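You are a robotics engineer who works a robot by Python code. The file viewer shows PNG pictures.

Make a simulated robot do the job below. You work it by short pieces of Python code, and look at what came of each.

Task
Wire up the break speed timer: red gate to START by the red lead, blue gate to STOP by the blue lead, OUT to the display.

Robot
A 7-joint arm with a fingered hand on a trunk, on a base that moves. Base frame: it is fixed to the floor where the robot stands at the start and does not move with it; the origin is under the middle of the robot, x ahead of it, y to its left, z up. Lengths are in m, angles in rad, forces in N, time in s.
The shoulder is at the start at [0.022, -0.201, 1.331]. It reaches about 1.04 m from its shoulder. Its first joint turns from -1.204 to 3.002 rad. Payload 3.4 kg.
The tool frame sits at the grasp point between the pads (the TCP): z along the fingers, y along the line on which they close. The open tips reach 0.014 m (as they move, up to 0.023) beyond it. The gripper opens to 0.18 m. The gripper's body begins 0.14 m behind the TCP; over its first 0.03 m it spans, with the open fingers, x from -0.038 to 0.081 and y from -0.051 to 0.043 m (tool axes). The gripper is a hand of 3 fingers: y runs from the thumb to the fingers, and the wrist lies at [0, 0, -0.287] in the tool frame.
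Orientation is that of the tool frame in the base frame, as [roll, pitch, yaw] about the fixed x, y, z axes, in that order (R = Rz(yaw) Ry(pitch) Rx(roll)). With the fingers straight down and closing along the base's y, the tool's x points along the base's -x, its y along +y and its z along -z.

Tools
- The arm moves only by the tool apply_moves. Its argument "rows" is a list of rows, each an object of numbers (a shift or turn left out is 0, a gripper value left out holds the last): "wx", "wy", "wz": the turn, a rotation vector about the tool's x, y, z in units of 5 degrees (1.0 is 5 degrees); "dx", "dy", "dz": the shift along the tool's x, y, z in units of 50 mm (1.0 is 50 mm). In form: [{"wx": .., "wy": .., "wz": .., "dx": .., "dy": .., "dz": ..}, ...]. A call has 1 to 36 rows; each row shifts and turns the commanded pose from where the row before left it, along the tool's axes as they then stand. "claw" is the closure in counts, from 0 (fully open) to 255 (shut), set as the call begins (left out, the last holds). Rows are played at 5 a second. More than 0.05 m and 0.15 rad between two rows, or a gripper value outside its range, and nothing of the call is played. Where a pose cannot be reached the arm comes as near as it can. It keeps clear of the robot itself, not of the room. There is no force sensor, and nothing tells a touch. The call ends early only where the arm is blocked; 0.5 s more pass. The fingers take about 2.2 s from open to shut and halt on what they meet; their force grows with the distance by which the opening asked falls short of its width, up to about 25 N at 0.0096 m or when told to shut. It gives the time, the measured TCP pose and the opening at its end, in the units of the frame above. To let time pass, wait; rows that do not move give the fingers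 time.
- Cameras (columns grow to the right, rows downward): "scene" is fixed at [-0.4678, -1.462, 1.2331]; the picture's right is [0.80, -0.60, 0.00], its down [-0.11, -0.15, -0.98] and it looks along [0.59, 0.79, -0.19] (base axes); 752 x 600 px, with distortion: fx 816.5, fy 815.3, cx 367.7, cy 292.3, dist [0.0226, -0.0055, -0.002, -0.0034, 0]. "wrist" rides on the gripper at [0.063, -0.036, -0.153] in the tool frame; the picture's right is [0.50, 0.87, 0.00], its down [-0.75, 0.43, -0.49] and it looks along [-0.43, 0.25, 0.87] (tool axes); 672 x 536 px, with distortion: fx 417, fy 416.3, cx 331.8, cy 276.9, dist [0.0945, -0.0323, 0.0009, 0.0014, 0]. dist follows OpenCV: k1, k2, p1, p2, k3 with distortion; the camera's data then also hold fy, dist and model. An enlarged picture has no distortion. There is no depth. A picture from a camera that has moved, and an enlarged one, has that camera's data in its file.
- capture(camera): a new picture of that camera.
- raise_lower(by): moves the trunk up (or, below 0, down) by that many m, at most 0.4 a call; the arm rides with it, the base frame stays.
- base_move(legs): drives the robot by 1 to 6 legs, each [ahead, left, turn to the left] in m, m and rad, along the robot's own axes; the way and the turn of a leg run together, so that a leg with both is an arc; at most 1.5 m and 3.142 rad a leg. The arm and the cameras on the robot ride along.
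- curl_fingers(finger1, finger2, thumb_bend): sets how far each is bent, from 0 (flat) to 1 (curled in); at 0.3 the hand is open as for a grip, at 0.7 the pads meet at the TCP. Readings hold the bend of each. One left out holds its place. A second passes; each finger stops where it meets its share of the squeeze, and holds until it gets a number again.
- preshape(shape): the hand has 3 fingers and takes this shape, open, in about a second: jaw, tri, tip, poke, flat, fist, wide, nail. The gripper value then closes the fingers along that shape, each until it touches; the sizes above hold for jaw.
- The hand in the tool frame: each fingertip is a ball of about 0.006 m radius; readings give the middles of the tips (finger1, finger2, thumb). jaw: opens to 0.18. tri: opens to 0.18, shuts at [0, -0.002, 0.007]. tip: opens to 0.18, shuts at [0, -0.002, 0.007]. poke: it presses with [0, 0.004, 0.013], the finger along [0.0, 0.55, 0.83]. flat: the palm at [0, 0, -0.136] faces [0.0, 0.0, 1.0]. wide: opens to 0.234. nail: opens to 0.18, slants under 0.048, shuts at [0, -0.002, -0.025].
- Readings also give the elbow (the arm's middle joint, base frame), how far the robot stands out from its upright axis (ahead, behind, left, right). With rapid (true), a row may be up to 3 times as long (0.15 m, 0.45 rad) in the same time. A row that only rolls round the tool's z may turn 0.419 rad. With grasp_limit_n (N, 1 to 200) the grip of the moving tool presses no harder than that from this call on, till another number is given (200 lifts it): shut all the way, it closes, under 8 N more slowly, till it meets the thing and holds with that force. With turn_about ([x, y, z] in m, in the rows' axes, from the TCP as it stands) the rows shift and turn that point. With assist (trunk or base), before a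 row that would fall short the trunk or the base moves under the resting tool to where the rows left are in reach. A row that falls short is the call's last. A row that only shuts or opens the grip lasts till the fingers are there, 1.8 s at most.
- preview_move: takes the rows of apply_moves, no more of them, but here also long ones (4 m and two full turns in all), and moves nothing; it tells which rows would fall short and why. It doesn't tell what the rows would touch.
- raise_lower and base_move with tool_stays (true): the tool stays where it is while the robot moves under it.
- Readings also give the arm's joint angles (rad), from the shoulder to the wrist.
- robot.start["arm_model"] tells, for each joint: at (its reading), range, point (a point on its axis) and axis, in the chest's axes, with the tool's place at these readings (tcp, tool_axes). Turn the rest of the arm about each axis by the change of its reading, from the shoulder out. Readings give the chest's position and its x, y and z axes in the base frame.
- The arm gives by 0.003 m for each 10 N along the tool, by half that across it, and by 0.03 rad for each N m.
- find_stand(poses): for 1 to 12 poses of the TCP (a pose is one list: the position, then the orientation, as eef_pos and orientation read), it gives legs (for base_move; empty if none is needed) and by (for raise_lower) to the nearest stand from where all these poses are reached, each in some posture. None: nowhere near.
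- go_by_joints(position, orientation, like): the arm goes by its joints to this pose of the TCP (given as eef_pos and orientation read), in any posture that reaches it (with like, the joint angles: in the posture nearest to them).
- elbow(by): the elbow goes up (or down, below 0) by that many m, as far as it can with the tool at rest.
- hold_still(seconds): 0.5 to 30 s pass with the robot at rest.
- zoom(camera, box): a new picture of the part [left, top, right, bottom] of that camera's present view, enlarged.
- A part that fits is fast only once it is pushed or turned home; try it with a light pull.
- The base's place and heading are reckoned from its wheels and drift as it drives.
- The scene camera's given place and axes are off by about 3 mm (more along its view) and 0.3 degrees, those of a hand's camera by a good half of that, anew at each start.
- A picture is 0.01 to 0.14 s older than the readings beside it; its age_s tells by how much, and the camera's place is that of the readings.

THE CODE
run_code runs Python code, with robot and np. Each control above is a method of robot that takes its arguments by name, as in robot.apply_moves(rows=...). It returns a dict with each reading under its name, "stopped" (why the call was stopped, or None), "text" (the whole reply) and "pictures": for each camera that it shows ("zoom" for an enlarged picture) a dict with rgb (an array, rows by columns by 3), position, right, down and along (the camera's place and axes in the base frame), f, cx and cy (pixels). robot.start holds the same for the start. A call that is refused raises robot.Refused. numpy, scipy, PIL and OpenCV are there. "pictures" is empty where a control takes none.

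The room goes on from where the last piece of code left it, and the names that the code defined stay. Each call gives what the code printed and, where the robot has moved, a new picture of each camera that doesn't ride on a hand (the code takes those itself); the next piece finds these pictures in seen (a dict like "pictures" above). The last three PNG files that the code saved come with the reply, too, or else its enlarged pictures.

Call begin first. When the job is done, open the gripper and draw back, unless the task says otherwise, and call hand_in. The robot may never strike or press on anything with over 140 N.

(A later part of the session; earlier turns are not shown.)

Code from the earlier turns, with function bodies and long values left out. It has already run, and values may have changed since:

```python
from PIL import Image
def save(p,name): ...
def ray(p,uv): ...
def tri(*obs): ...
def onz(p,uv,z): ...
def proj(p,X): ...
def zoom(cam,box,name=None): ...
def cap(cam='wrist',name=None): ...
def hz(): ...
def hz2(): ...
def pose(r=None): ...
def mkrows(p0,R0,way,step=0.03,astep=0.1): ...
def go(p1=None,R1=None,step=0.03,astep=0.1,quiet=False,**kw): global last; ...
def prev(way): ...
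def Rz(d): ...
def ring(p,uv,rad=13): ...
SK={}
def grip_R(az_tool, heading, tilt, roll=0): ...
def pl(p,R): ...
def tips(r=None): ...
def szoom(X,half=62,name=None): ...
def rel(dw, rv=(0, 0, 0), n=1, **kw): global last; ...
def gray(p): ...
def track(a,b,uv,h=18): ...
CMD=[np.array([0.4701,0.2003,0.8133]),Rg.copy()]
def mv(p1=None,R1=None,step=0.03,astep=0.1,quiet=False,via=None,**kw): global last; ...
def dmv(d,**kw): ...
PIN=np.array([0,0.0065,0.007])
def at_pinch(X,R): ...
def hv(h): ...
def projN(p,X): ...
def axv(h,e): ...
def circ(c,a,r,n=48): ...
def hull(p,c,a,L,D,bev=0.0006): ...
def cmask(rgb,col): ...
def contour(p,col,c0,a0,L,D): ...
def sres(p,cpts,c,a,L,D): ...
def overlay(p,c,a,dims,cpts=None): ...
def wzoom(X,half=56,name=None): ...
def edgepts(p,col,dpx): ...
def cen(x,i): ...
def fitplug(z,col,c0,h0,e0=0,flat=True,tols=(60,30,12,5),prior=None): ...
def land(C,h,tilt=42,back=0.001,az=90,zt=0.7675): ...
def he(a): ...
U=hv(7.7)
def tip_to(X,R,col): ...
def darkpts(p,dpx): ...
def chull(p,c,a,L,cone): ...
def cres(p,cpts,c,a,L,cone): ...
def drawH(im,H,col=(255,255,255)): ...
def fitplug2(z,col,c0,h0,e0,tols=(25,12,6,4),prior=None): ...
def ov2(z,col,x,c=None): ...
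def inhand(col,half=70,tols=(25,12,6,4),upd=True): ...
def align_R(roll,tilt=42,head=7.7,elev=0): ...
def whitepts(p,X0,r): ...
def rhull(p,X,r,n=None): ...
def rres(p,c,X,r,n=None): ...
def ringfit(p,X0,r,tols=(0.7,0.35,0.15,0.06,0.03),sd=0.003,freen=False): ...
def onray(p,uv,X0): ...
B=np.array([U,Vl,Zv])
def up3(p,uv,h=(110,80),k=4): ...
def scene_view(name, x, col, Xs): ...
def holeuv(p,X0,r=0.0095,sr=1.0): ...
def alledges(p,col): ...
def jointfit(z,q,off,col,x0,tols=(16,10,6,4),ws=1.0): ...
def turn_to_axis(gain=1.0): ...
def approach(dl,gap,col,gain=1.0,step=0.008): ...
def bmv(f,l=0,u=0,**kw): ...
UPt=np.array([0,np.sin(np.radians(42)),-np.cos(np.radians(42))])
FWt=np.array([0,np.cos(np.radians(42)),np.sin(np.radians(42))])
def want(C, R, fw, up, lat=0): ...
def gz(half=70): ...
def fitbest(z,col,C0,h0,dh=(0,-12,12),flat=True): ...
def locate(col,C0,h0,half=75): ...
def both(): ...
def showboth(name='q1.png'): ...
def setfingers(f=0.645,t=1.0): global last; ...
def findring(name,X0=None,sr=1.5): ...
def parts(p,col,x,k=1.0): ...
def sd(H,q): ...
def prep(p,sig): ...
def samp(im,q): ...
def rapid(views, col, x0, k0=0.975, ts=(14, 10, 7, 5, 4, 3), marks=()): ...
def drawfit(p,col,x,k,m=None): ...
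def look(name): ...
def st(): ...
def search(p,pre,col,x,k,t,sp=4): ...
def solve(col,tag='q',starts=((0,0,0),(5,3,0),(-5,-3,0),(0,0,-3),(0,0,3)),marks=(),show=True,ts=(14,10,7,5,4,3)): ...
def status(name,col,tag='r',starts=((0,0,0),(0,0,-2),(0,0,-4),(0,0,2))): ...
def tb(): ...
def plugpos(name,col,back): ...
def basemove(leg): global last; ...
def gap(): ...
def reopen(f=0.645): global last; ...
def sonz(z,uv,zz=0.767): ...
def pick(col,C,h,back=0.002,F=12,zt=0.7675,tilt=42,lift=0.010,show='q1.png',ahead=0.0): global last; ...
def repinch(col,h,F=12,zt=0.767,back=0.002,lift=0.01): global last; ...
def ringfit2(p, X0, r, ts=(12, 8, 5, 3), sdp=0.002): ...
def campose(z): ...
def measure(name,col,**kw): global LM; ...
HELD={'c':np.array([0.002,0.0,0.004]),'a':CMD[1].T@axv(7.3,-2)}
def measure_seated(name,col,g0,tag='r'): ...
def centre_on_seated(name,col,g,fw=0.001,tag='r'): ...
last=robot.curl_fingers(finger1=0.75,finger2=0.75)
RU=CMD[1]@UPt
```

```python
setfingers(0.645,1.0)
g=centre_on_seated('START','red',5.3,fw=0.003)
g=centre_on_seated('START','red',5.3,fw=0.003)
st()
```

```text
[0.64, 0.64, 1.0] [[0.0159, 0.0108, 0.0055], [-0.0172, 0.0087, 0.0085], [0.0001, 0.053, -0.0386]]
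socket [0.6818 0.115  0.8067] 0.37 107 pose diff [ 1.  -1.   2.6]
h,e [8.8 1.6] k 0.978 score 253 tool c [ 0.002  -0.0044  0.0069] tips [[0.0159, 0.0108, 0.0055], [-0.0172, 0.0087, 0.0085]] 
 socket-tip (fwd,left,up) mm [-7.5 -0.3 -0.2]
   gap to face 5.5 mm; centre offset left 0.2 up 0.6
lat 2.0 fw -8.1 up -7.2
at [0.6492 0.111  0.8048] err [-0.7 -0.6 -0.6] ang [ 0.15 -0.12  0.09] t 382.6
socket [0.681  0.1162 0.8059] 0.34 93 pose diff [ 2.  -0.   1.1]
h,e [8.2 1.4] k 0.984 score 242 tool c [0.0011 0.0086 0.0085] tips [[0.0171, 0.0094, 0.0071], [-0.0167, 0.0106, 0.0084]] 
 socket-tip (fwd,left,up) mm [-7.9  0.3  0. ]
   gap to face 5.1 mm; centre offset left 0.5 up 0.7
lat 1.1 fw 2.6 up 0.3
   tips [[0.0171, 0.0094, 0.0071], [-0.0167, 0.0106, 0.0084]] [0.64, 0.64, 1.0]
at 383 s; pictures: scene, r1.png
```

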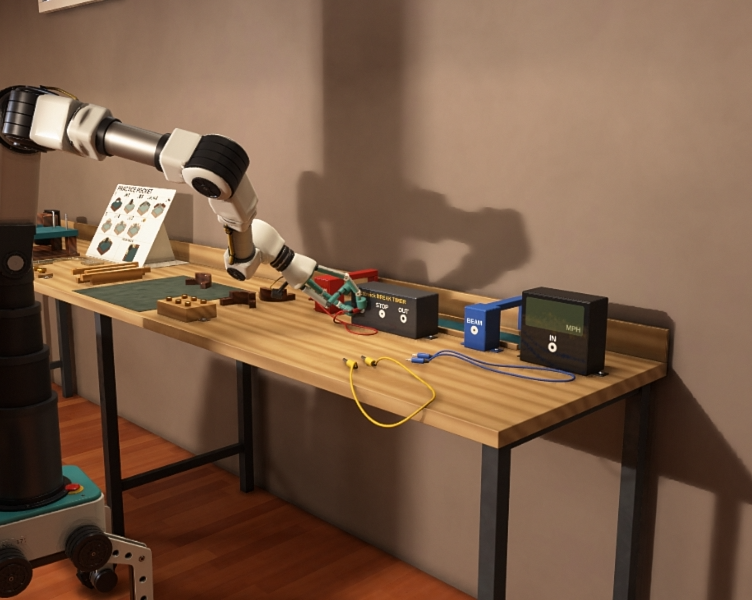

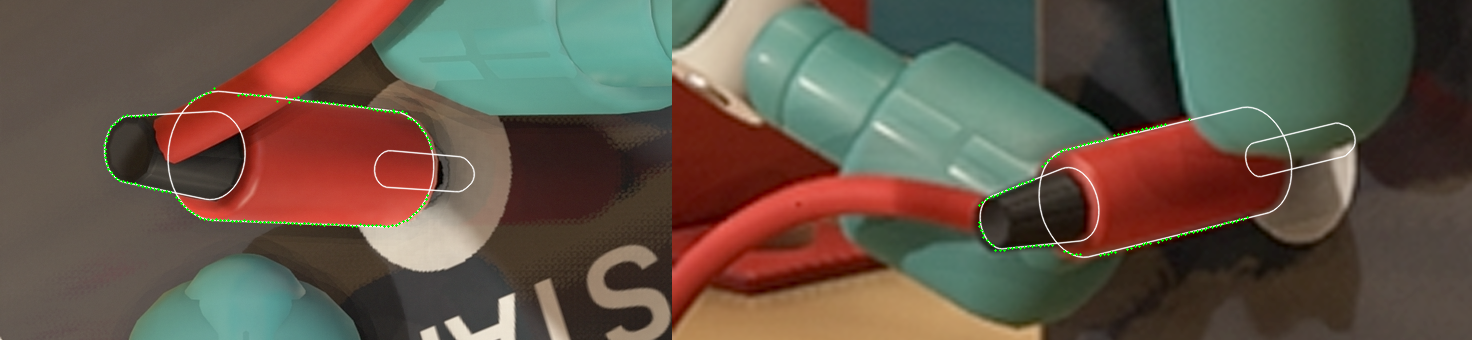

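```python
def pinch(F=25,g=0.0205):
    global last
    last=robot.apply_moves(rows=[{}],grasp_limit_n=F)
    for i in range(3):
        last=robot.curl_fingers(finger1=0.75,finger2=0.75)
        if gap()<g:break
    st();print('gap',gap())
pinch(25)
P0=CMD[0].copy();RU=CMD[1]@UPt
print(status('START','red'))
for i in range(6):
    dmv(U*0.0035+RU*0.0007,step=0.002)
    print('  gap',round(gap()*1000,1),last['fingertips'][:2],'load mm',round((CMD[0]-pose()[0])@U*1000,1))
    if gap()<0.0155:break
print(status('START','red'))
```

```text
tips [[0.0081, 0.0023, 0.0042], [-0.0103, 0.0031, 0.0047]] [0.7, 0.69, 1.0]
gap 0.018424168909342967
socket [0.6825 0.1152 0.8064] 0.39 66 pose diff [ 1.4 -0.6  2.5]
h,e [7.5 2.1] k 0.993 score 178 tool c [0.001  0.0068 0.0092] tips [[0.0081, 0.0023, 0.0042], [-0.0103, 0.0031, 0.0047]] 
 socket-tip (fwd,left,up) mm [-7.6  0.3  0.2]
   gap to face 5.4 mm; centre offset left 0.2 up 1.2
(np.float64(5.36499660798237), np.float64(0.18267219182385264), np.float64(1.1508348658522127))
at [0.6544 0.1118 0.8059] err [ 1.1 -0.6 -0.1] ang [ 0.27 -0.2  -0.03] t 384.5
  gap 18.1 [[0.0083, 0.0021, 0.0033], [-0.0098, 0.0019, 0.0031]] load mm -1.0
at [0.6549 0.1122 0.807 ] err [-1.8 -1.   0.3] ang [ 0.19 -0.01 -0.03] t 385.3
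  gap 17.9 [[0.0081, -0.0006, 0.0023], [-0.0097, -0.0002, 0.0041]] load mm 1.9
at [0.6577 0.113  0.8062] err [-2.4 -1.1 -1.1] ang [ 0.19 -0.01 -0.03] t 386.0
  gap 18.5 [[0.008, -0.0027, 0.0024], [-0.0105, -0.002, 0.0031]] load mm 2.5
at [0.6594 0.1138 0.8089] err [-4.1 -1.1  1. ] ang [ 0.19  0.04 -0.11] t 386.6
  gap 17.3 [[0.0069, -0.004, 0.0014], [-0.0102, -0.0031, 0.004]] load mm 4.2
at [0.6614 0.1142 0.809 ] err [-5.5 -1.5  0.5] ang [ 0.19  0.04 -0.11] t 387.2
  gap 18.4 [[0.008, -0.0063, 0.0014], [-0.0103, -0.0043, 0.0015]] load mm 5.7
at [0.6632 0.1143 0.8099] err [-7.1 -2.2  0.8] ang [ 0.31 -0.05 -0.06] t 388.3
  gap 17.9 [[0.0074, -0.0069, 0.0002], [-0.0104, -0.0058, 0.0018]] load mm 7.4
socket [0.6822 0.1147 0.8062] 0.36 68 pose diff [ 1.4 -0.4  0.7]
h,e [-4.7 -3.4] k 0.981 score 46 tool c [-0.0001  0.0036  0.0125] tips [[0.0074, -0.0069, 0.0002], [-0.0104, -0.0058, 0.0018]] 
 socket-tip (fwd,left,up) mm [-19.    7.6   2.8]
   gap to face -6.6 mm; centre offset left 2.0 up 1.3
(np.float64(-6.606621562455042), np.float64(2.001935953047848), np.float64(1.2590940525382122))
at 388 s; pictures: scene, r1.png
```

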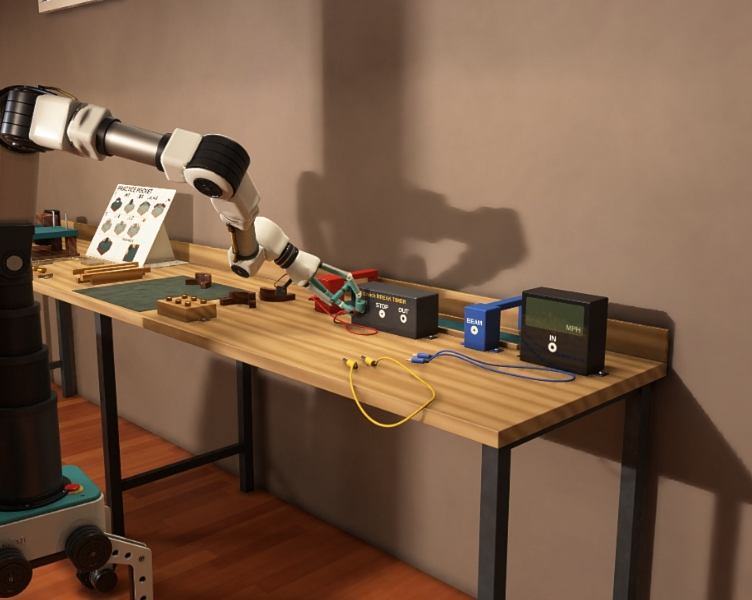

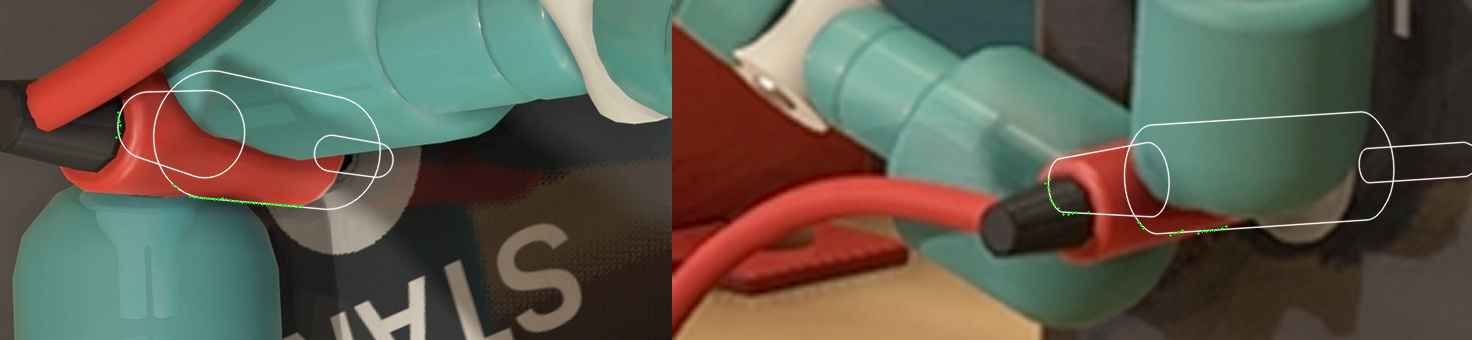

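```python
mv(P0,step=0.003);st()
print(measure_seated('START','red',5.3))
for i in range(3):
    dmv(-U*0.002-RU*0.0003,step=0.002)
    print('  gap',round(gap()*1000,1),last['fingertips'][:2],'load mm',round((CMD[0]-pose()[0])@U*1000,1))
    g=measure_seated('START','red',5.3)
    if g[0]>6.5:break
```

```text
at [0.6522 0.1116 0.8066] err [ 2.3 -0.   1.2] ang [ 0.17 -0.31  0.14] t 390.5
   tips [[0.0077, 0.0013, 0.0031], [-0.0103, 0.0017, 0.0038]] [0.7, 0.69, 1.0]
socket [0.6827 0.1156 0.8065] 0.37 66 pose diff [1.8 0.2 0.9]
h,e [8.2 2.3] k 0.994 score 174 tool c [0.0007 0.0057 0.0085] tips [[0.0077, 0.0013, 0.0031], [-0.0103, 0.0017, 0.0038]] 
 socket-tip (fwd,left,up) mm [-7.1  0.3  0.2]
   gap to face 5.9 mm; centre offset left 0.5 up 1.2
(np.float64(5.8779889606527185), np.float64(0.525523219003239), np.float64(1.2071928092152184))
at [0.6468 0.1104 0.805 ] err [-1.1 -0.8 -0.2] ang [ 0.15 -0.12  0.09] t 391.7
  gap 18.0 [[0.0076, -0.002, 0.0021], [-0.0104, -0.0016, 0.0027]] load mm 1.2
socket [0.6822 0.1167 0.8068] 0.37 93 pose diff [2.7 1.  1.7]
h,e [66.   2.5] k 1.001 score 37 tool c [ 0.0137  0.0098 -0.0012] tips [[0.0076, -0.002, 0.0021], [-0.0104, -0.0016, 0.0027]] 
 socket-tip (fwd,left,up) mm [ 13.  -36.8  -0.9]
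   gap to face 13.6 mm; centre offset left -14.7 up 0.2
at 392 s; pictures: scene, r1.png
```

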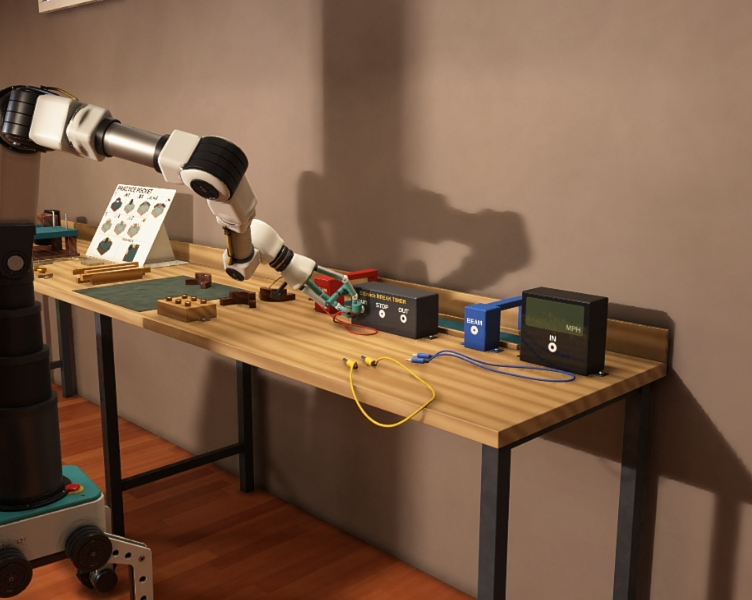

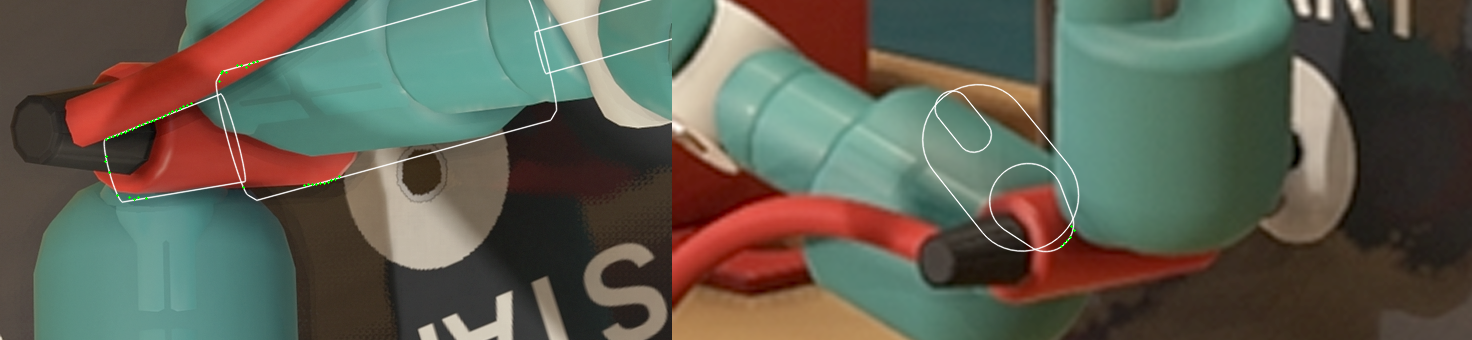

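```python
dmv(-U*0.006,step=0.003);st()
HELD['c']=np.array([0.001,0.001,0.0075]);HELD['a']=CMD[1].T@U
dl=measure('START','red',starts=((0,0,0),(5,3,0),(-5,-3,0),(0,0,-3),(0,0,3),(8,-5,0),(-8,5,0)))
print(B@(tips()[:2]-LM['x'][:3]).T*1000)
z=wzoom(SK['START'],30,'q2.png')
```

```text
at [0.6436 0.1103 0.8051] err [ 1.6 -0.1 -0.1] ang [ 0.15 -0.12  0.09] t 392.7
   tips [[0.0076, -0.002, 0.0021], [-0.0104, -0.0016, 0.0027]] [0.71, 0.7, 1.0]
socket [0.6824 0.1167 0.8058] 0.25 96 pose diff [1.8 1.4 1.5]
h,e [10.  -2.1] k 0.987 score 207 tool c [0.0016 0.0016 0.0068] tips [[0.0076, -0.002, 0.0021], [-0.0104, -0.0016, 0.0027]] 
 socket-tip (fwd,left,up) mm [ 5.5 -0.5  4.2]
[[ -7.7603  -7.3103]
 [  4.6023 -11.0965]
 [ -3.7692   5.0549]]
at 393 s; pictures: scene, q1.png, q2.png
```

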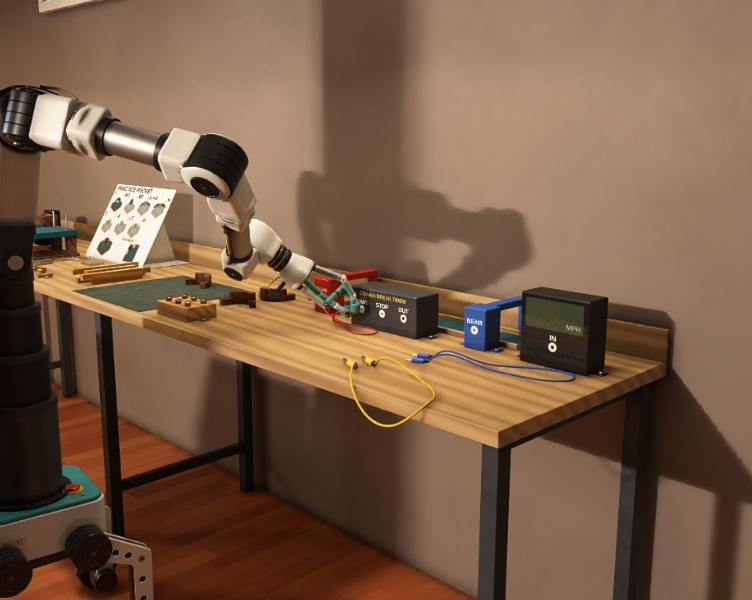

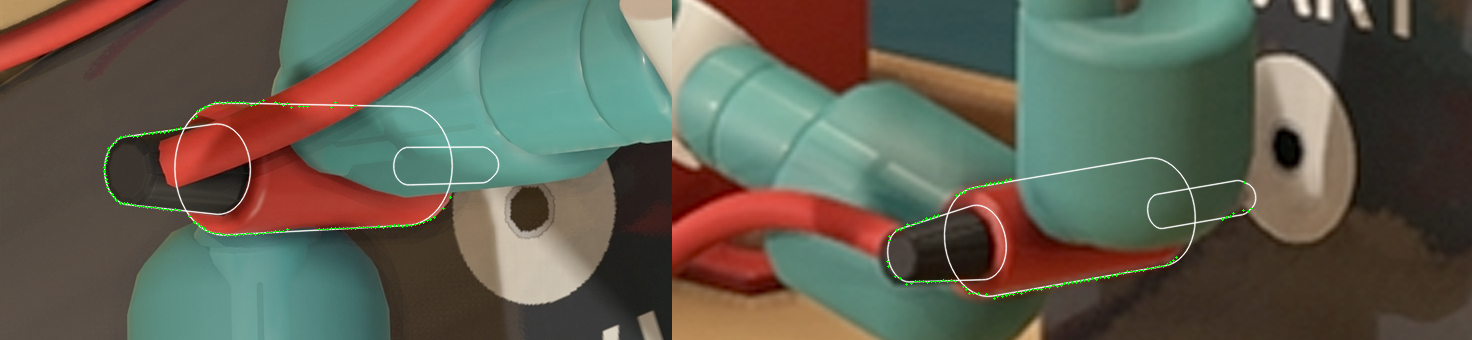

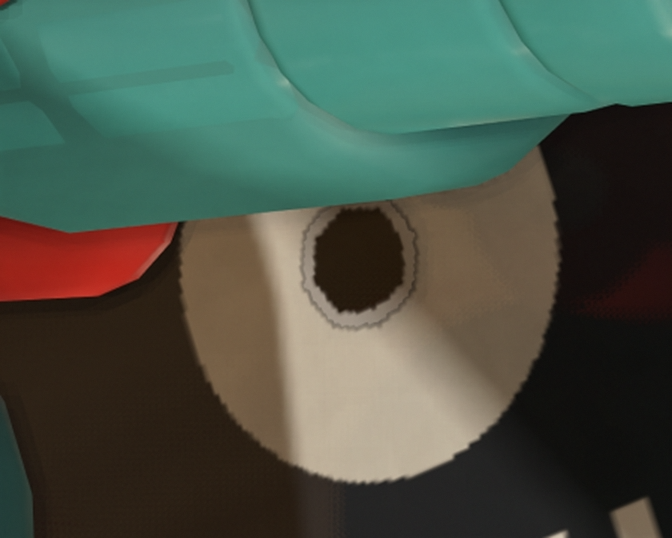

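```python
approach(dl,0.004,'red')
dl=measure('START','red');st()
approach(dl,0.0015,'red',gain=0.0)
dl=measure('START','red');st()
```

```text
at [0.6442 0.111  0.809 ] err [ 1.  -0.4  0.8] ang [-0.07 -0.21  0.07] t 394.2
socket [0.683  0.1165 0.8063] 0.38 71 pose diff [0.4 2.  1.6]
h,e [8.3 0.1] k 0.996 score 219 tool c [0.0012 0.002  0.008 ] tips [[0.0076, -0.002, 0.0021], [-0.0104, -0.0016, 0.0027]] 
 socket-tip (fwd,left,up) mm [ 5.5 -0.5 -0.2]
   tips [[0.0076, -0.002, 0.0021], [-0.0104, -0.0016, 0.0027]] [0.71, 0.7, 1.0]
at [0.6463 0.1121 0.8076] err [-0.9  0.7 -0.4] ang [-0.07 -0.21  0.07] t 395.0
socket [0.6822 0.1153 0.8058] 0.39 70 pose diff [ 1.2 -0.6  1.1]
h,e [8. 0.] k 0.996 score 218 tool c [0.0013 0.0019 0.0078] tips [[0.0076, -0.002, 0.0021], [-0.0104, -0.0016, 0.0027]] 
 socket-tip (fwd,left,up) mm [2.  0.4 1.2]
   tips [[0.0076, -0.002, 0.0021], [-0.0104, -0.0016, 0.0027]] [0.71, 0.7, 1.0]
at 395 s; pictures: scene, q1.png
```

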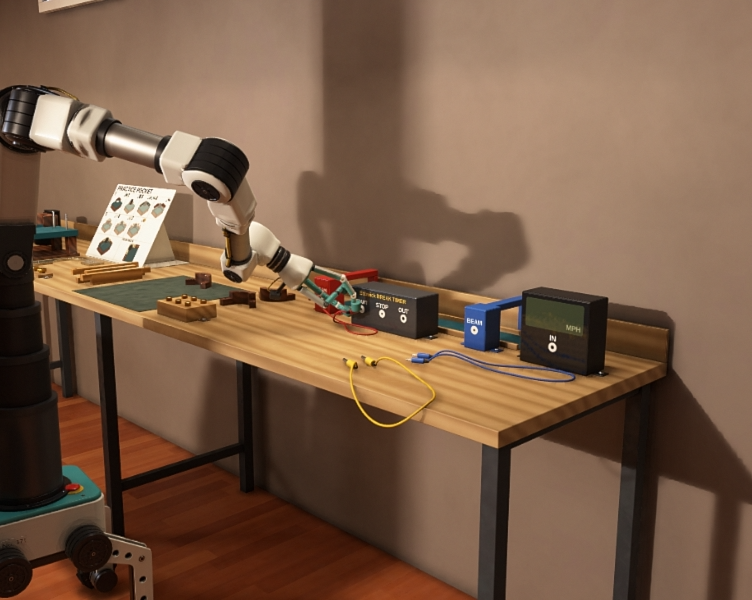

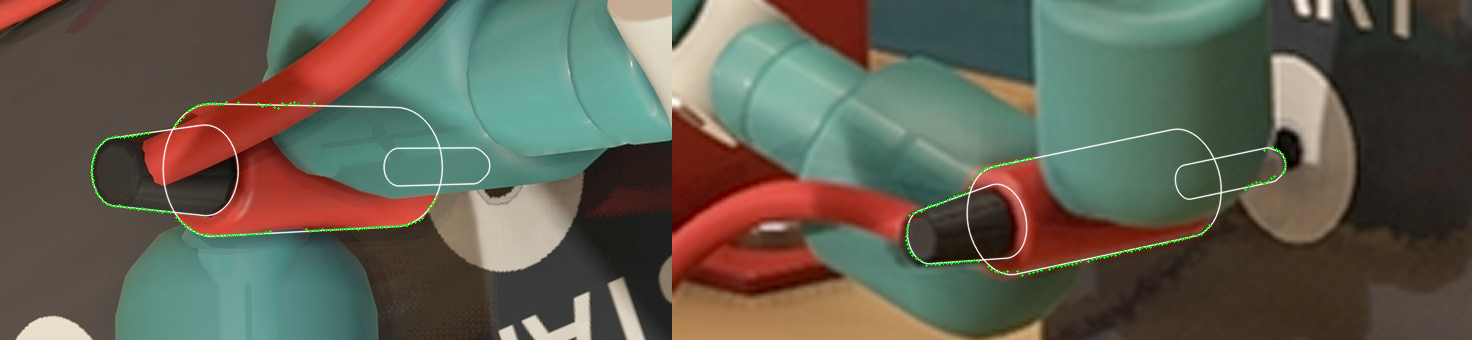

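```python
def load(): 
    p,R=LM['pose']; return round((CMD[0]-pose()[0])@U*1000,1), round((CMD[0]-p)@U*1000,1)
bmv(4.0,0.3,0.9,step=0.002)
g=status('START','red');st();print('load',load())
if abs(g[1])<1.3 and abs(g[2])<1.3 and g[0]<12.5:
    for i in range(3):
        bmv(2.5,-0.1,0.2,step=0.002)
        g=status('START','red');st();print('load',load())
```

```text
at [0.6493 0.1112 0.8085] err [-1.8 -1.1 -0.4] ang [-0.07 -0.21  0.07] t 395.9
socket [0.6826 0.1148 0.8069] 0.16 62 pose diff [ 2.7 -0.4  1.8]
h,e [7.7 0.1] k 0.986 score 193 tool c [0.0016 0.0015 0.0066] tips [[0.0076, -0.002, 0.0021], [-0.0104, -0.0016, 0.0027]] 
 socket-tip (fwd,left,up) mm [-1.   0.7  0.4]
   gap to face 12.0 mm; centre offset left 0.6 up 0.5
   tips [[0.0076, -0.002, 0.0021], [-0.0104, -0.0016, 0.0027]] [0.71, 0.7, 1.0]
load (np.float64(1.9), np.float64(-0.7))
at [0.6532 0.1103 0.8097] err [-0.4 -2.2  0.6] ang [-0.08 -0.11  0.02] t 396.8
socket [0.6828 0.1158 0.806 ] 0.39 59 pose diff [0.7 1.7 0.5]
h,e [9.9 0.3] k 0.996 score 198 tool c [0.0012 0.0007 0.0072] tips [[0.0079, -0.0036, 0.001], [-0.0105, -0.0021, 0.0032]] 
 socket-tip (fwd,left,up) mm [-2.5  0.5  0.1]
   gap to face 10.5 mm; centre offset left 1.5 up 0.2
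   tips [[0.0079, -0.0036, 0.001], [-0.0105, -0.0021, 0.0032]] [0.71, 0.7, 1.0]
load (np.float64(0.7), np.float64(-0.3))
at [0.6543 0.1125 0.8109] err [-1.8 -0.2  1.6] ang [-0.08 -0.11  0.02] t 397.6
socket [0.6828 0.1159 0.806 ] 0.16 57 pose diff [ 1.6 -0.3  0.1]
h,e [10.  -0.9] k 0.993 score 206 tool c [ 0.0013 -0.0003  0.0063] tips [[0.0085, -0.005, 0.0005], [-0.0105, -0.0021, 0.0032]] 
 socket-tip (fwd,left,up) mm [-3.1  0.5  0.1]
   gap to face 9.9 mm; centre offset left 1.5 up -0.4
   tips [[0.0085, -0.005, 0.0005], [-0.0105, -0.0021, 0.0032]] [0.71, 0.7, 1.0]
load (np.float64(1.8), np.float64(0.2))
at [0.6565 0.1126 0.8108] err [-2.1 -0.4  1.3] ang [-0.08 -0.11  0.02] t 398.4
socket [0.6829 0.1159 0.8063] 0.39 57 pose diff [-0.3  0.6  0.8]
h,e [10.4 -0.8] k 1.004 score 197 tool c [ 0.0006 -0.0008  0.0072] tips [[0.0085, -0.005, 0.0005], [-0.0105, -0.0026, 0.0026]] 
 socket-tip (fwd,left,up) mm [-3.7  0.4  0.2]
   gap to face 9.3 mm; centre offset left 1.7 up -0.2
   tips [[0.0085, -0.005, 0.0005], [-0.0105, -0.0026, 0.0026]] [0.71, 0.7, 1.0]
load (np.float64(2.1), np.float64(2.3))
at 398 s; pictures: scene, r1.png
```

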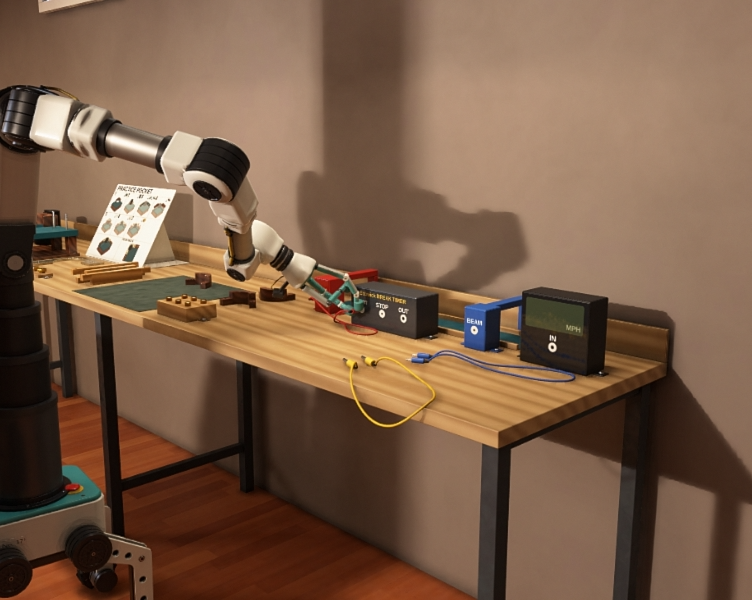

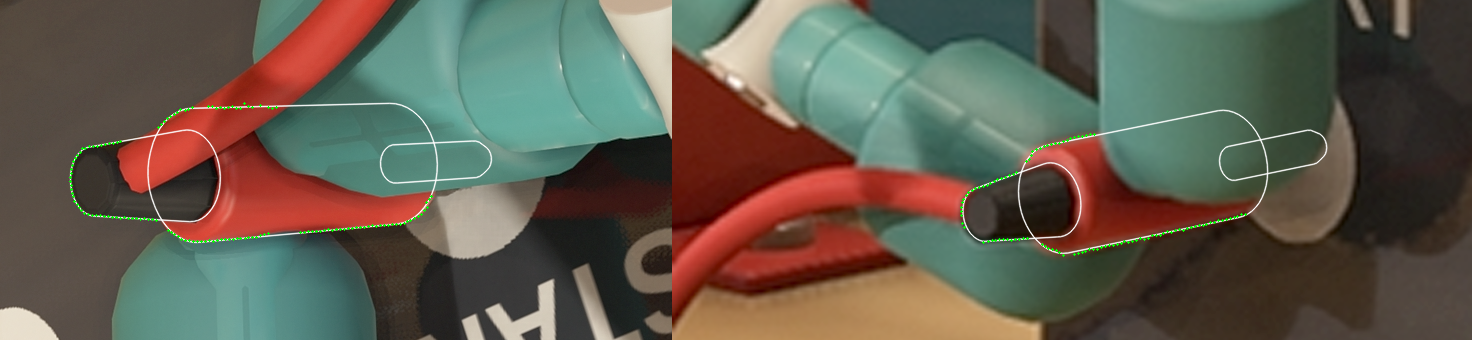

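```python
bmv(2.0,1.5,0.0,step=0.002)
g=status('START','red');st();print('load',load())
for i in range(3):
    bmv(2.5,np.clip(g[1]-0.3,-1,1)*0.7,np.clip(g[2],-1,1)*0.5,step=0.002)
    g=status('START','red');st();print('load',load())
```

```text
at [0.6579 0.1135 0.8099] err [-2.4 -1.2  0.4] ang [-0.13 -0.22 -0.04] t 399.1
socket [0.6831 0.1157 0.8074] 0.17 57 pose diff [2.6 0.2 2.4]
h,e [ 8.5 -0.7] k 0.996 score 213 tool c [ 0.0009 -0.0014  0.0057] tips [[0.0069, -0.0053, 0.0009], [-0.0101, -0.0033, 0.0016]] 
 socket-tip (fwd,left,up) mm [-6.4  0.5  0.1]
   gap to face 6.6 mm; centre offset left 0.8 up -0.2
   tips [[0.0069, -0.0053, 0.0009], [-0.0101, -0.0033, 0.0016]] [0.72, 0.7, 1.0]
load (np.float64(2.6), np.float64(-0.1))
at [0.6601 0.1139 0.8099] err [-2.7 -1.5  0.4] ang [-0.13 -0.12 -0.1 ] t 399.8
socket [0.683  0.1154 0.8074] 0.16 58 pose diff [2.2 0.2 2.3]
h,e [ 7.5 -0.4] k 0.994 score 193 tool c [ 0.0009 -0.0021  0.005 ] tips [[0.007, -0.006, -0.0003], [-0.0103, -0.0039, 0.0025]] 
 socket-tip (fwd,left,up) mm [-7.3  0.6  0.1]
   gap to face 5.7 mm; centre offset left 0.5 up -0.1
   tips [[0.007, -0.006, -0.0003], [-0.0103, -0.0039, 0.0025]] [0.72, 0.7, 1.0]
load (np.float64(2.8), np.float64(0.7))
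at [0.6628 0.1158 0.81  ] err [-2.4 -0.1  0.6] ang [-0.13 -0.12 -0.1 ] t 400.5
socket [0.6824 0.1145 0.8072] 0.39 60 pose diff [ 1.1 -2.4  1.8]
h,e [8.  0.6] k 1.001 score 190 tool c [ 0.001  -0.0032  0.0042] tips [[0.0059, -0.007, -0.0001], [-0.0093, -0.0057, 0.0024]] 
 socket-tip (fwd,left,up) mm [-8.1  0.3  0.2]
   gap to face 4.9 mm; centre offset left 0.4 up 0.4
   tips [[0.0059, -0.007, -0.0001], [-0.0093, -0.0057, 0.0024]] [0.72, 0.71, 1.0]
load (np.float64(2.4), np.float64(1.7))
at [0.663  0.1152 0.8103] err [-4.7 -1.1  0.7] ang [-0.08 -0.06 -0.13] t 401.1
socket [0.6834 0.1163 0.8067] 0.37 62 pose diff [2.7 0.7 0.9]
h,e [8.3 1.3] k 1.005 score 190 tool c [ 0.0005 -0.0039  0.0043] tips [[0.007, -0.0085, -0.0002], [-0.0109, -0.0058, 0.0018]] 
 socket-tip (fwd,left,up) mm [-8.6  0.3  0.2]
   gap to face 4.4 mm; centre offset left 0.5 up 0.8
   tips [[0.007, -0.0085, -0.0002], [-0.0109, -0.0058, 0.0018]] [0.72, 0.71, 1.0]
load (np.float64(4.8), np.float64(2.1))
at 401 s; pictures: scene, r1.png
```

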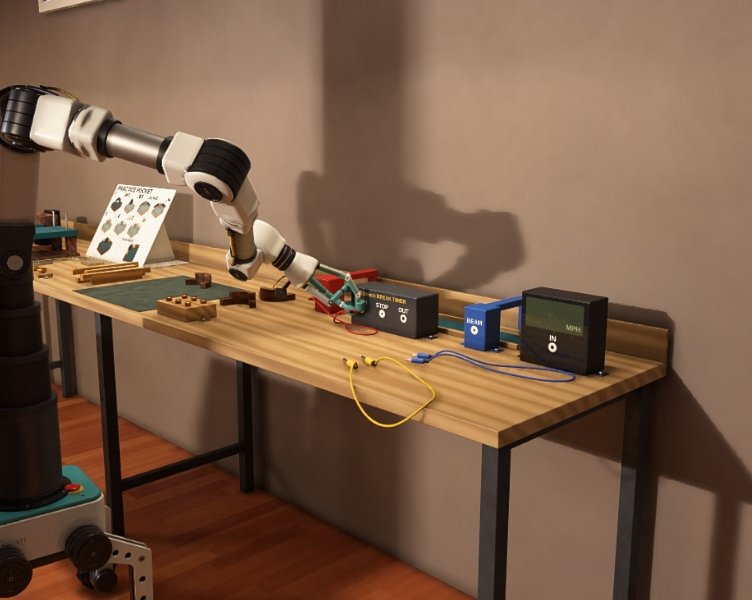

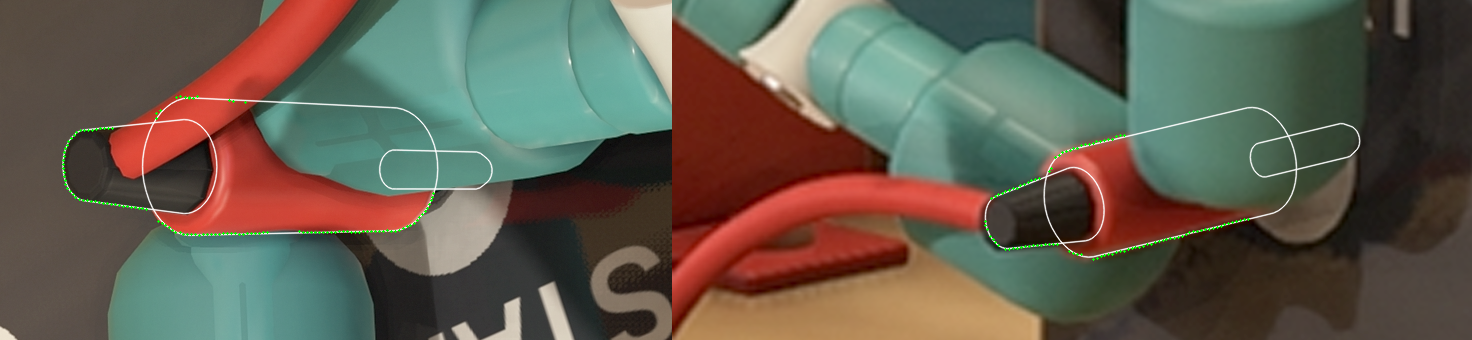

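```python
bmv(1.0,0.0,1.5,step=0.002)
g=status('START','red');st();print('load',load())
for i in range(2):
    bmv(2.0,np.clip(g[1]-0.4,-1,1)*0.7,np.clip(g[2]+0.2,-1,1)*0.8+0.3,step=0.002)
    g=status('START','red');st();print('load',load(),gap())
    if gap()<0.015:break
```

```text
at [0.6634 0.1147 0.8119] err [-5.3 -1.8  0.8] ang [-0.08 -0.06 -0.13] t 401.7
socket [0.6825 0.1152 0.8058] 0.39 60 pose diff [ 2.3  0.1 -0.8]
h,e [8.2 0.3] k 0.992 score 190 tool c [ 0.0004 -0.0047  0.0041] tips [[0.007, -0.0085, -0.0002], [-0.0107, -0.0054, 0.0008]] 
 socket-tip (fwd,left,up) mm [-8.8  0.6  0.2]
   gap to face 4.2 mm; centre offset left 0.9 up 0.3
   tips [[0.007, -0.0085, -0.0002], [-0.0107, -0.0054, 0.0008]] [0.72, 0.71, 1.0]
load (np.float64(5.5), np.float64(3.2))
at [0.6647 0.1149 0.8115] err [-5.9 -2.2 -0.4] ang [-0.03  0.09 -0.1 ] t 402.3
socket [0.6832 0.1157 0.8073] 0.4 59 pose diff [2.6 0.9 1.8]
h,e [ 7.5 -0.6] k 0.997 score 190 tool c [ 0.0005 -0.0056  0.0036] tips [[0.0065, -0.0092, -0.0011], [-0.0098, -0.0073, 0.0004]] 
 socket-tip (fwd,left,up) mm [-8.7  0.6  0.2]
   gap to face 4.3 mm; centre offset left 0.5 up -0.1
   tips [[0.0065, -0.0092, -0.0011], [-0.0098, -0.0073, 0.0004]] [0.72, 0.71, 1.0]
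load (np.float64(6.2), np.float64(3.5)) 0.016478774226258455
at [0.6671 0.1161 0.8116] err [-5.5 -1.3 -0.7] ang [-0.21  0.18 -0.21] t 403.0
socket [0.6827 0.1159 0.8057] 0.41 58 pose diff [-0.   0.6  0.8]
h,e [ 8.  -0.8] k 0.998 score 191 tool c [ 0.0001 -0.0062  0.0043] tips [[0.0066, -0.0101, -0.0009], [-0.0104, -0.0077, 0.0008]] 
 socket-tip (fwd,left,up) mm [-9.1  0.5  0.2]
   gap to face 3.9 mm; centre offset left 0.6 up -0.2
   tips [[0.0066, -0.0101, -0.0009], [-0.0104, -0.0077, 0.0008]] [0.72, 0.71, 1.0]
load (np.float64(5.6), np.float64(5.5)) 0.017252536045463
at 403 s; pictures: scene, r1.png
```

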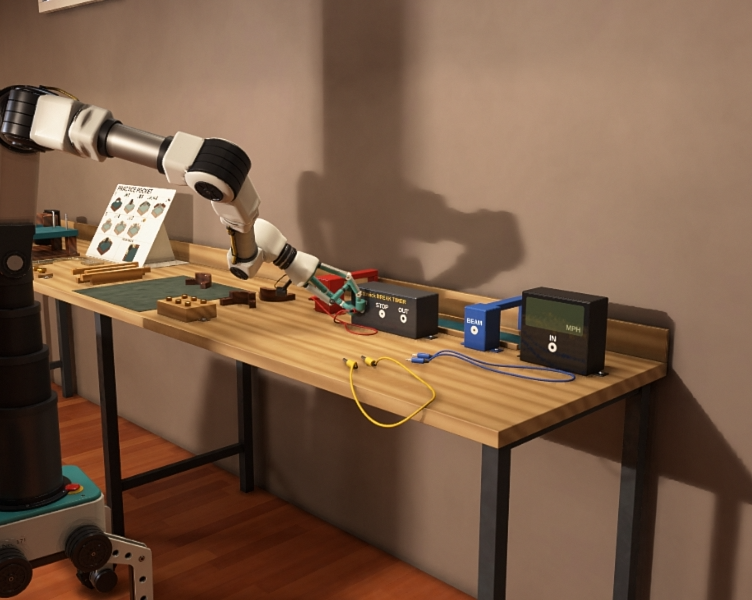

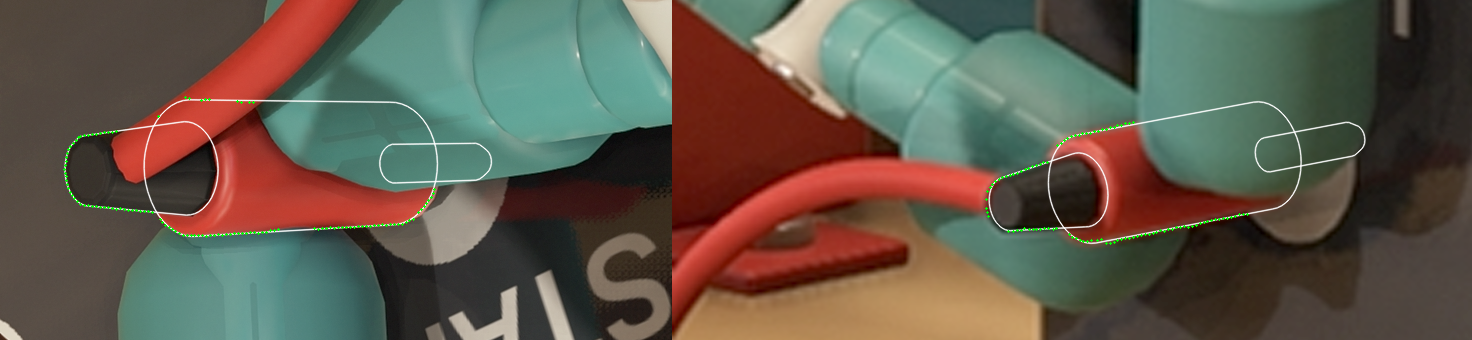

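```python
for i in range(4):
    bmv(2.0,np.clip(g[1]-0.4,-1,1)*0.7,np.clip(g[2],-1,1)*0.8+0.1,step=0.002)
    g=status('START','red');st();print('load',load(),gap())
    if gap()<0.0152 or g[0]<1.5:break
```

```text
at [0.6697 0.116  0.813 ] err [-4.9 -1.8  0.8] ang [-0.01 -0.26  0.05] t 404.1
socket [0.683  0.1158 0.8063] 0.36 50 pose diff [1.5 0.6 0.8]
h,e [ 7.5 -2. ] k 0.992 score 184 tool c [ 0.0007 -0.0067  0.0037] tips [[0.0066, -0.0101, -0.0009], [-0.0104, -0.0077, 0.0008]] 
 socket-tip (fwd,left,up) mm [-12.2   0.6   0.3]
   gap to face 0.8 mm; centre offset left 0.5 up -0.7
   tips [[0.0066, -0.0101, -0.0009], [-0.0104, -0.0077, 0.0008]] [0.72, 0.71, 1.0]
load (np.float64(5.1), np.float64(3.5)) 0.017252536045463
at 404 s; pictures: scene, r1.png
```

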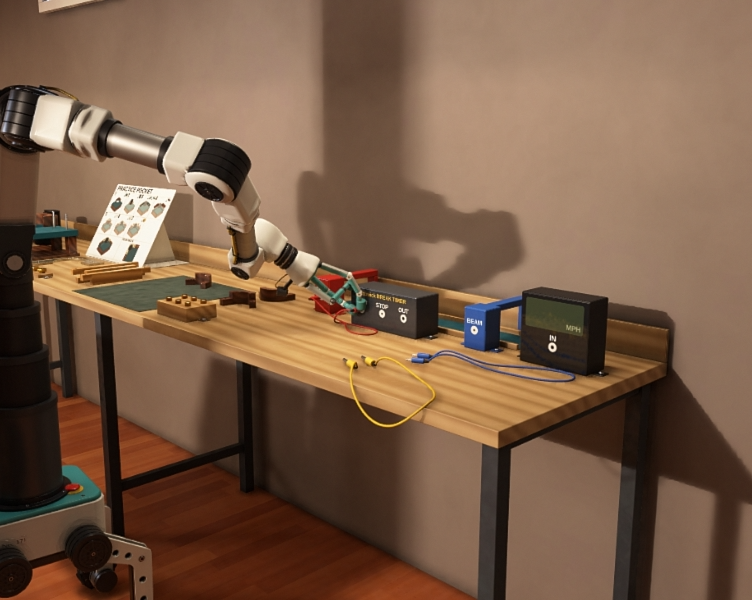

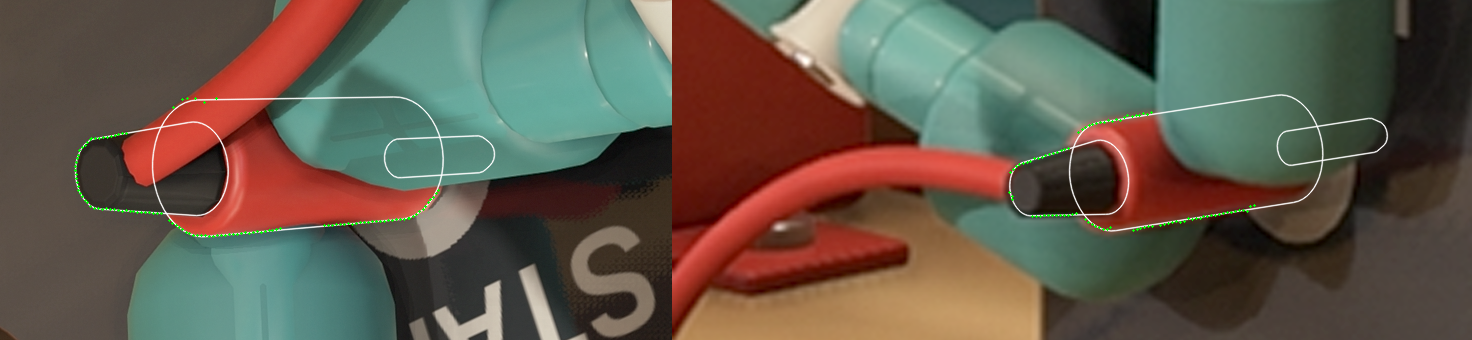

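```python
for i in range(2):
    bmv(1.5,np.clip(g[1]-0.4,-1,1)*0.7,np.clip(g[2],-1,1)*1.2,step=0.002)
    g=status('START','red');st();print('load',load(),gap())
    if gap()<0.0152:break
```

```text
at [0.67   0.1152 0.8122] err [-6.  -2.9  0.8] ang [ 0.29 -0.49  0.13] t 405.0
socket [0.6827 0.1153 0.8062] 0.25 39 pose diff [1.4 1.3 1.2]
h,e [ 7.7 -1. ] k 1.013 score 168 tool c [ 0.0012 -0.0069  0.0033] tips [[0.0066, -0.0101, -0.0009], [-0.0096, -0.0065, 0.0012]] 
 socket-tip (fwd,left,up) mm [-12.5  -0.3   0.2]
   gap to face 0.5 mm; centre offset left -0.3 up -0.2
   tips [[0.0066, -0.0101, -0.0009], [-0.0096, -0.0065, 0.0012]] [0.72, 0.71, 1.0]
load (np.float64(6.4), np.float64(4.8)) 0.016727522231340778
at [0.6725 0.1164 0.8123] err [-5.1 -1.4  1.2] ang [ 0.17 -0.4   0.13] t 405.9
ring not seen 0.6223117135854181 21
socket [0.6825 0.1153 0.8058] 0.62 21 pose diff [0.6 1.2 2. ]
h,e [ 7.2 -0.9] k 1.02 score 140 tool c [-0.0003 -0.0073  0.0062] tips [[0.0083, -0.0094, -0.0011], [-0.0101, -0.0077, 0.0013]] 
 socket-tip (fwd,left,up) mm [-16.1   1.6   0.1]
   gap to face -3.1 mm; centre offset left 1.3 up -0.4
   tips [[0.0083, -0.0094, -0.0011], [-0.0101, -0.0077, 0.0013]] [0.72, 0.71, 1.0]
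load (np.float64(5.2), np.float64(4.5)) 0.01863357185297548
at 406 s; pictures: scene, r1.png
```

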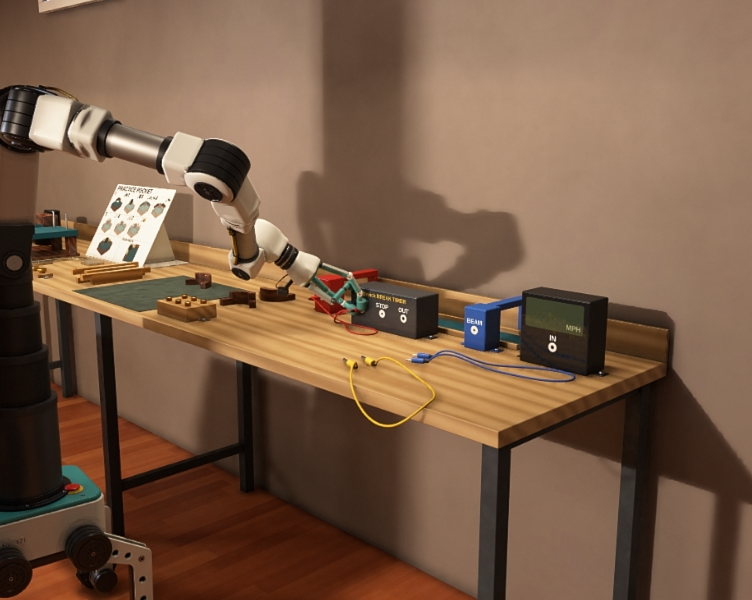

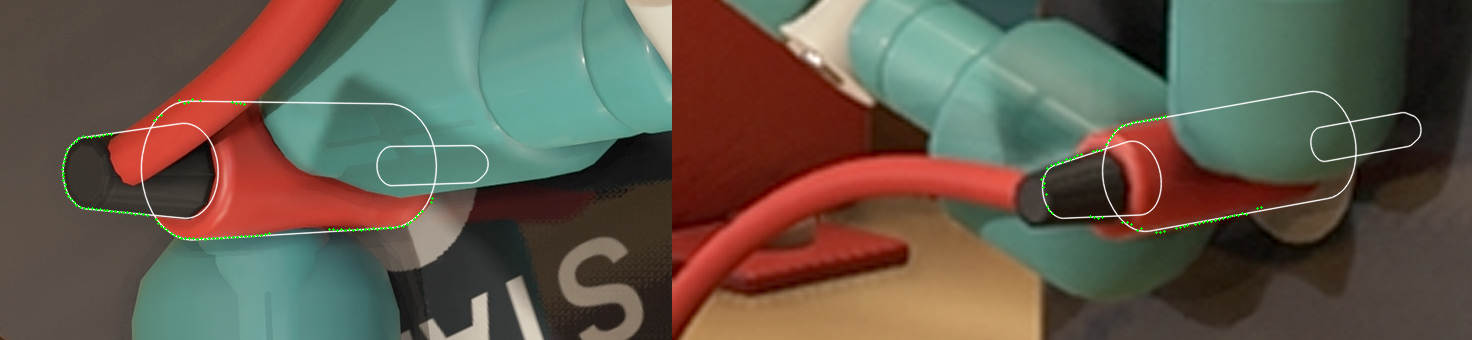

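```python
bmv(2.0,0,0,step=0.002);st()
a=look('START')
dmv(-U*0.010-RU*0.001,step=0.002);st()
reopen(0.645);st()
print(measure_seated('START','red',0.0))
Image.fromarray(a).save('q1.png')
```

```text
at [0.6773 0.1182 0.8164] err [-2.3  0.1  5.3] ang [ 0.4  -0.54  0.16] t 406.8
   tips [[0.0039, -0.0072, -0.0015], [-0.0044, -0.0044, 0.0002]] [0.73, 0.72, 0.99]
at [0.672  0.1184 0.814 ] err [2.3 2.2 3.7] ang [ 0.06 -0.55  0.27] t 408.5
   tips [[0.0047, -0.0018, -0.0004], [-0.0046, -0.0009, 0.0013]] [0.72, 0.71, 1.0]
   tips [[0.0069, 0.0073, 0.0062], [-0.0195, 0.009, 0.0059]] [0.69, 0.63, 1.0]
socket [0.6806 0.1156 0.8074] 0.09 66 pose diff [0.7 1.8 1.9]
h,e [8.7 0.6] k 0.979 score 222 tool c [0.0007 0.0004 0.0053] tips [[0.0069, 0.0073, 0.0062], [-0.0195, 0.009, 0.0059]] 
 socket-tip (fwd,left,up) mm [-12.9   0.1  -0.2]
   gap to face 0.1 mm; centre offset left 0.5 up 0.1
(np.float64(0.13317666124920002), np.float64(0.523737229864858), np.float64(0.13534989177610424))
at 411 s; pictures: scene, r1.png, q1.png
```

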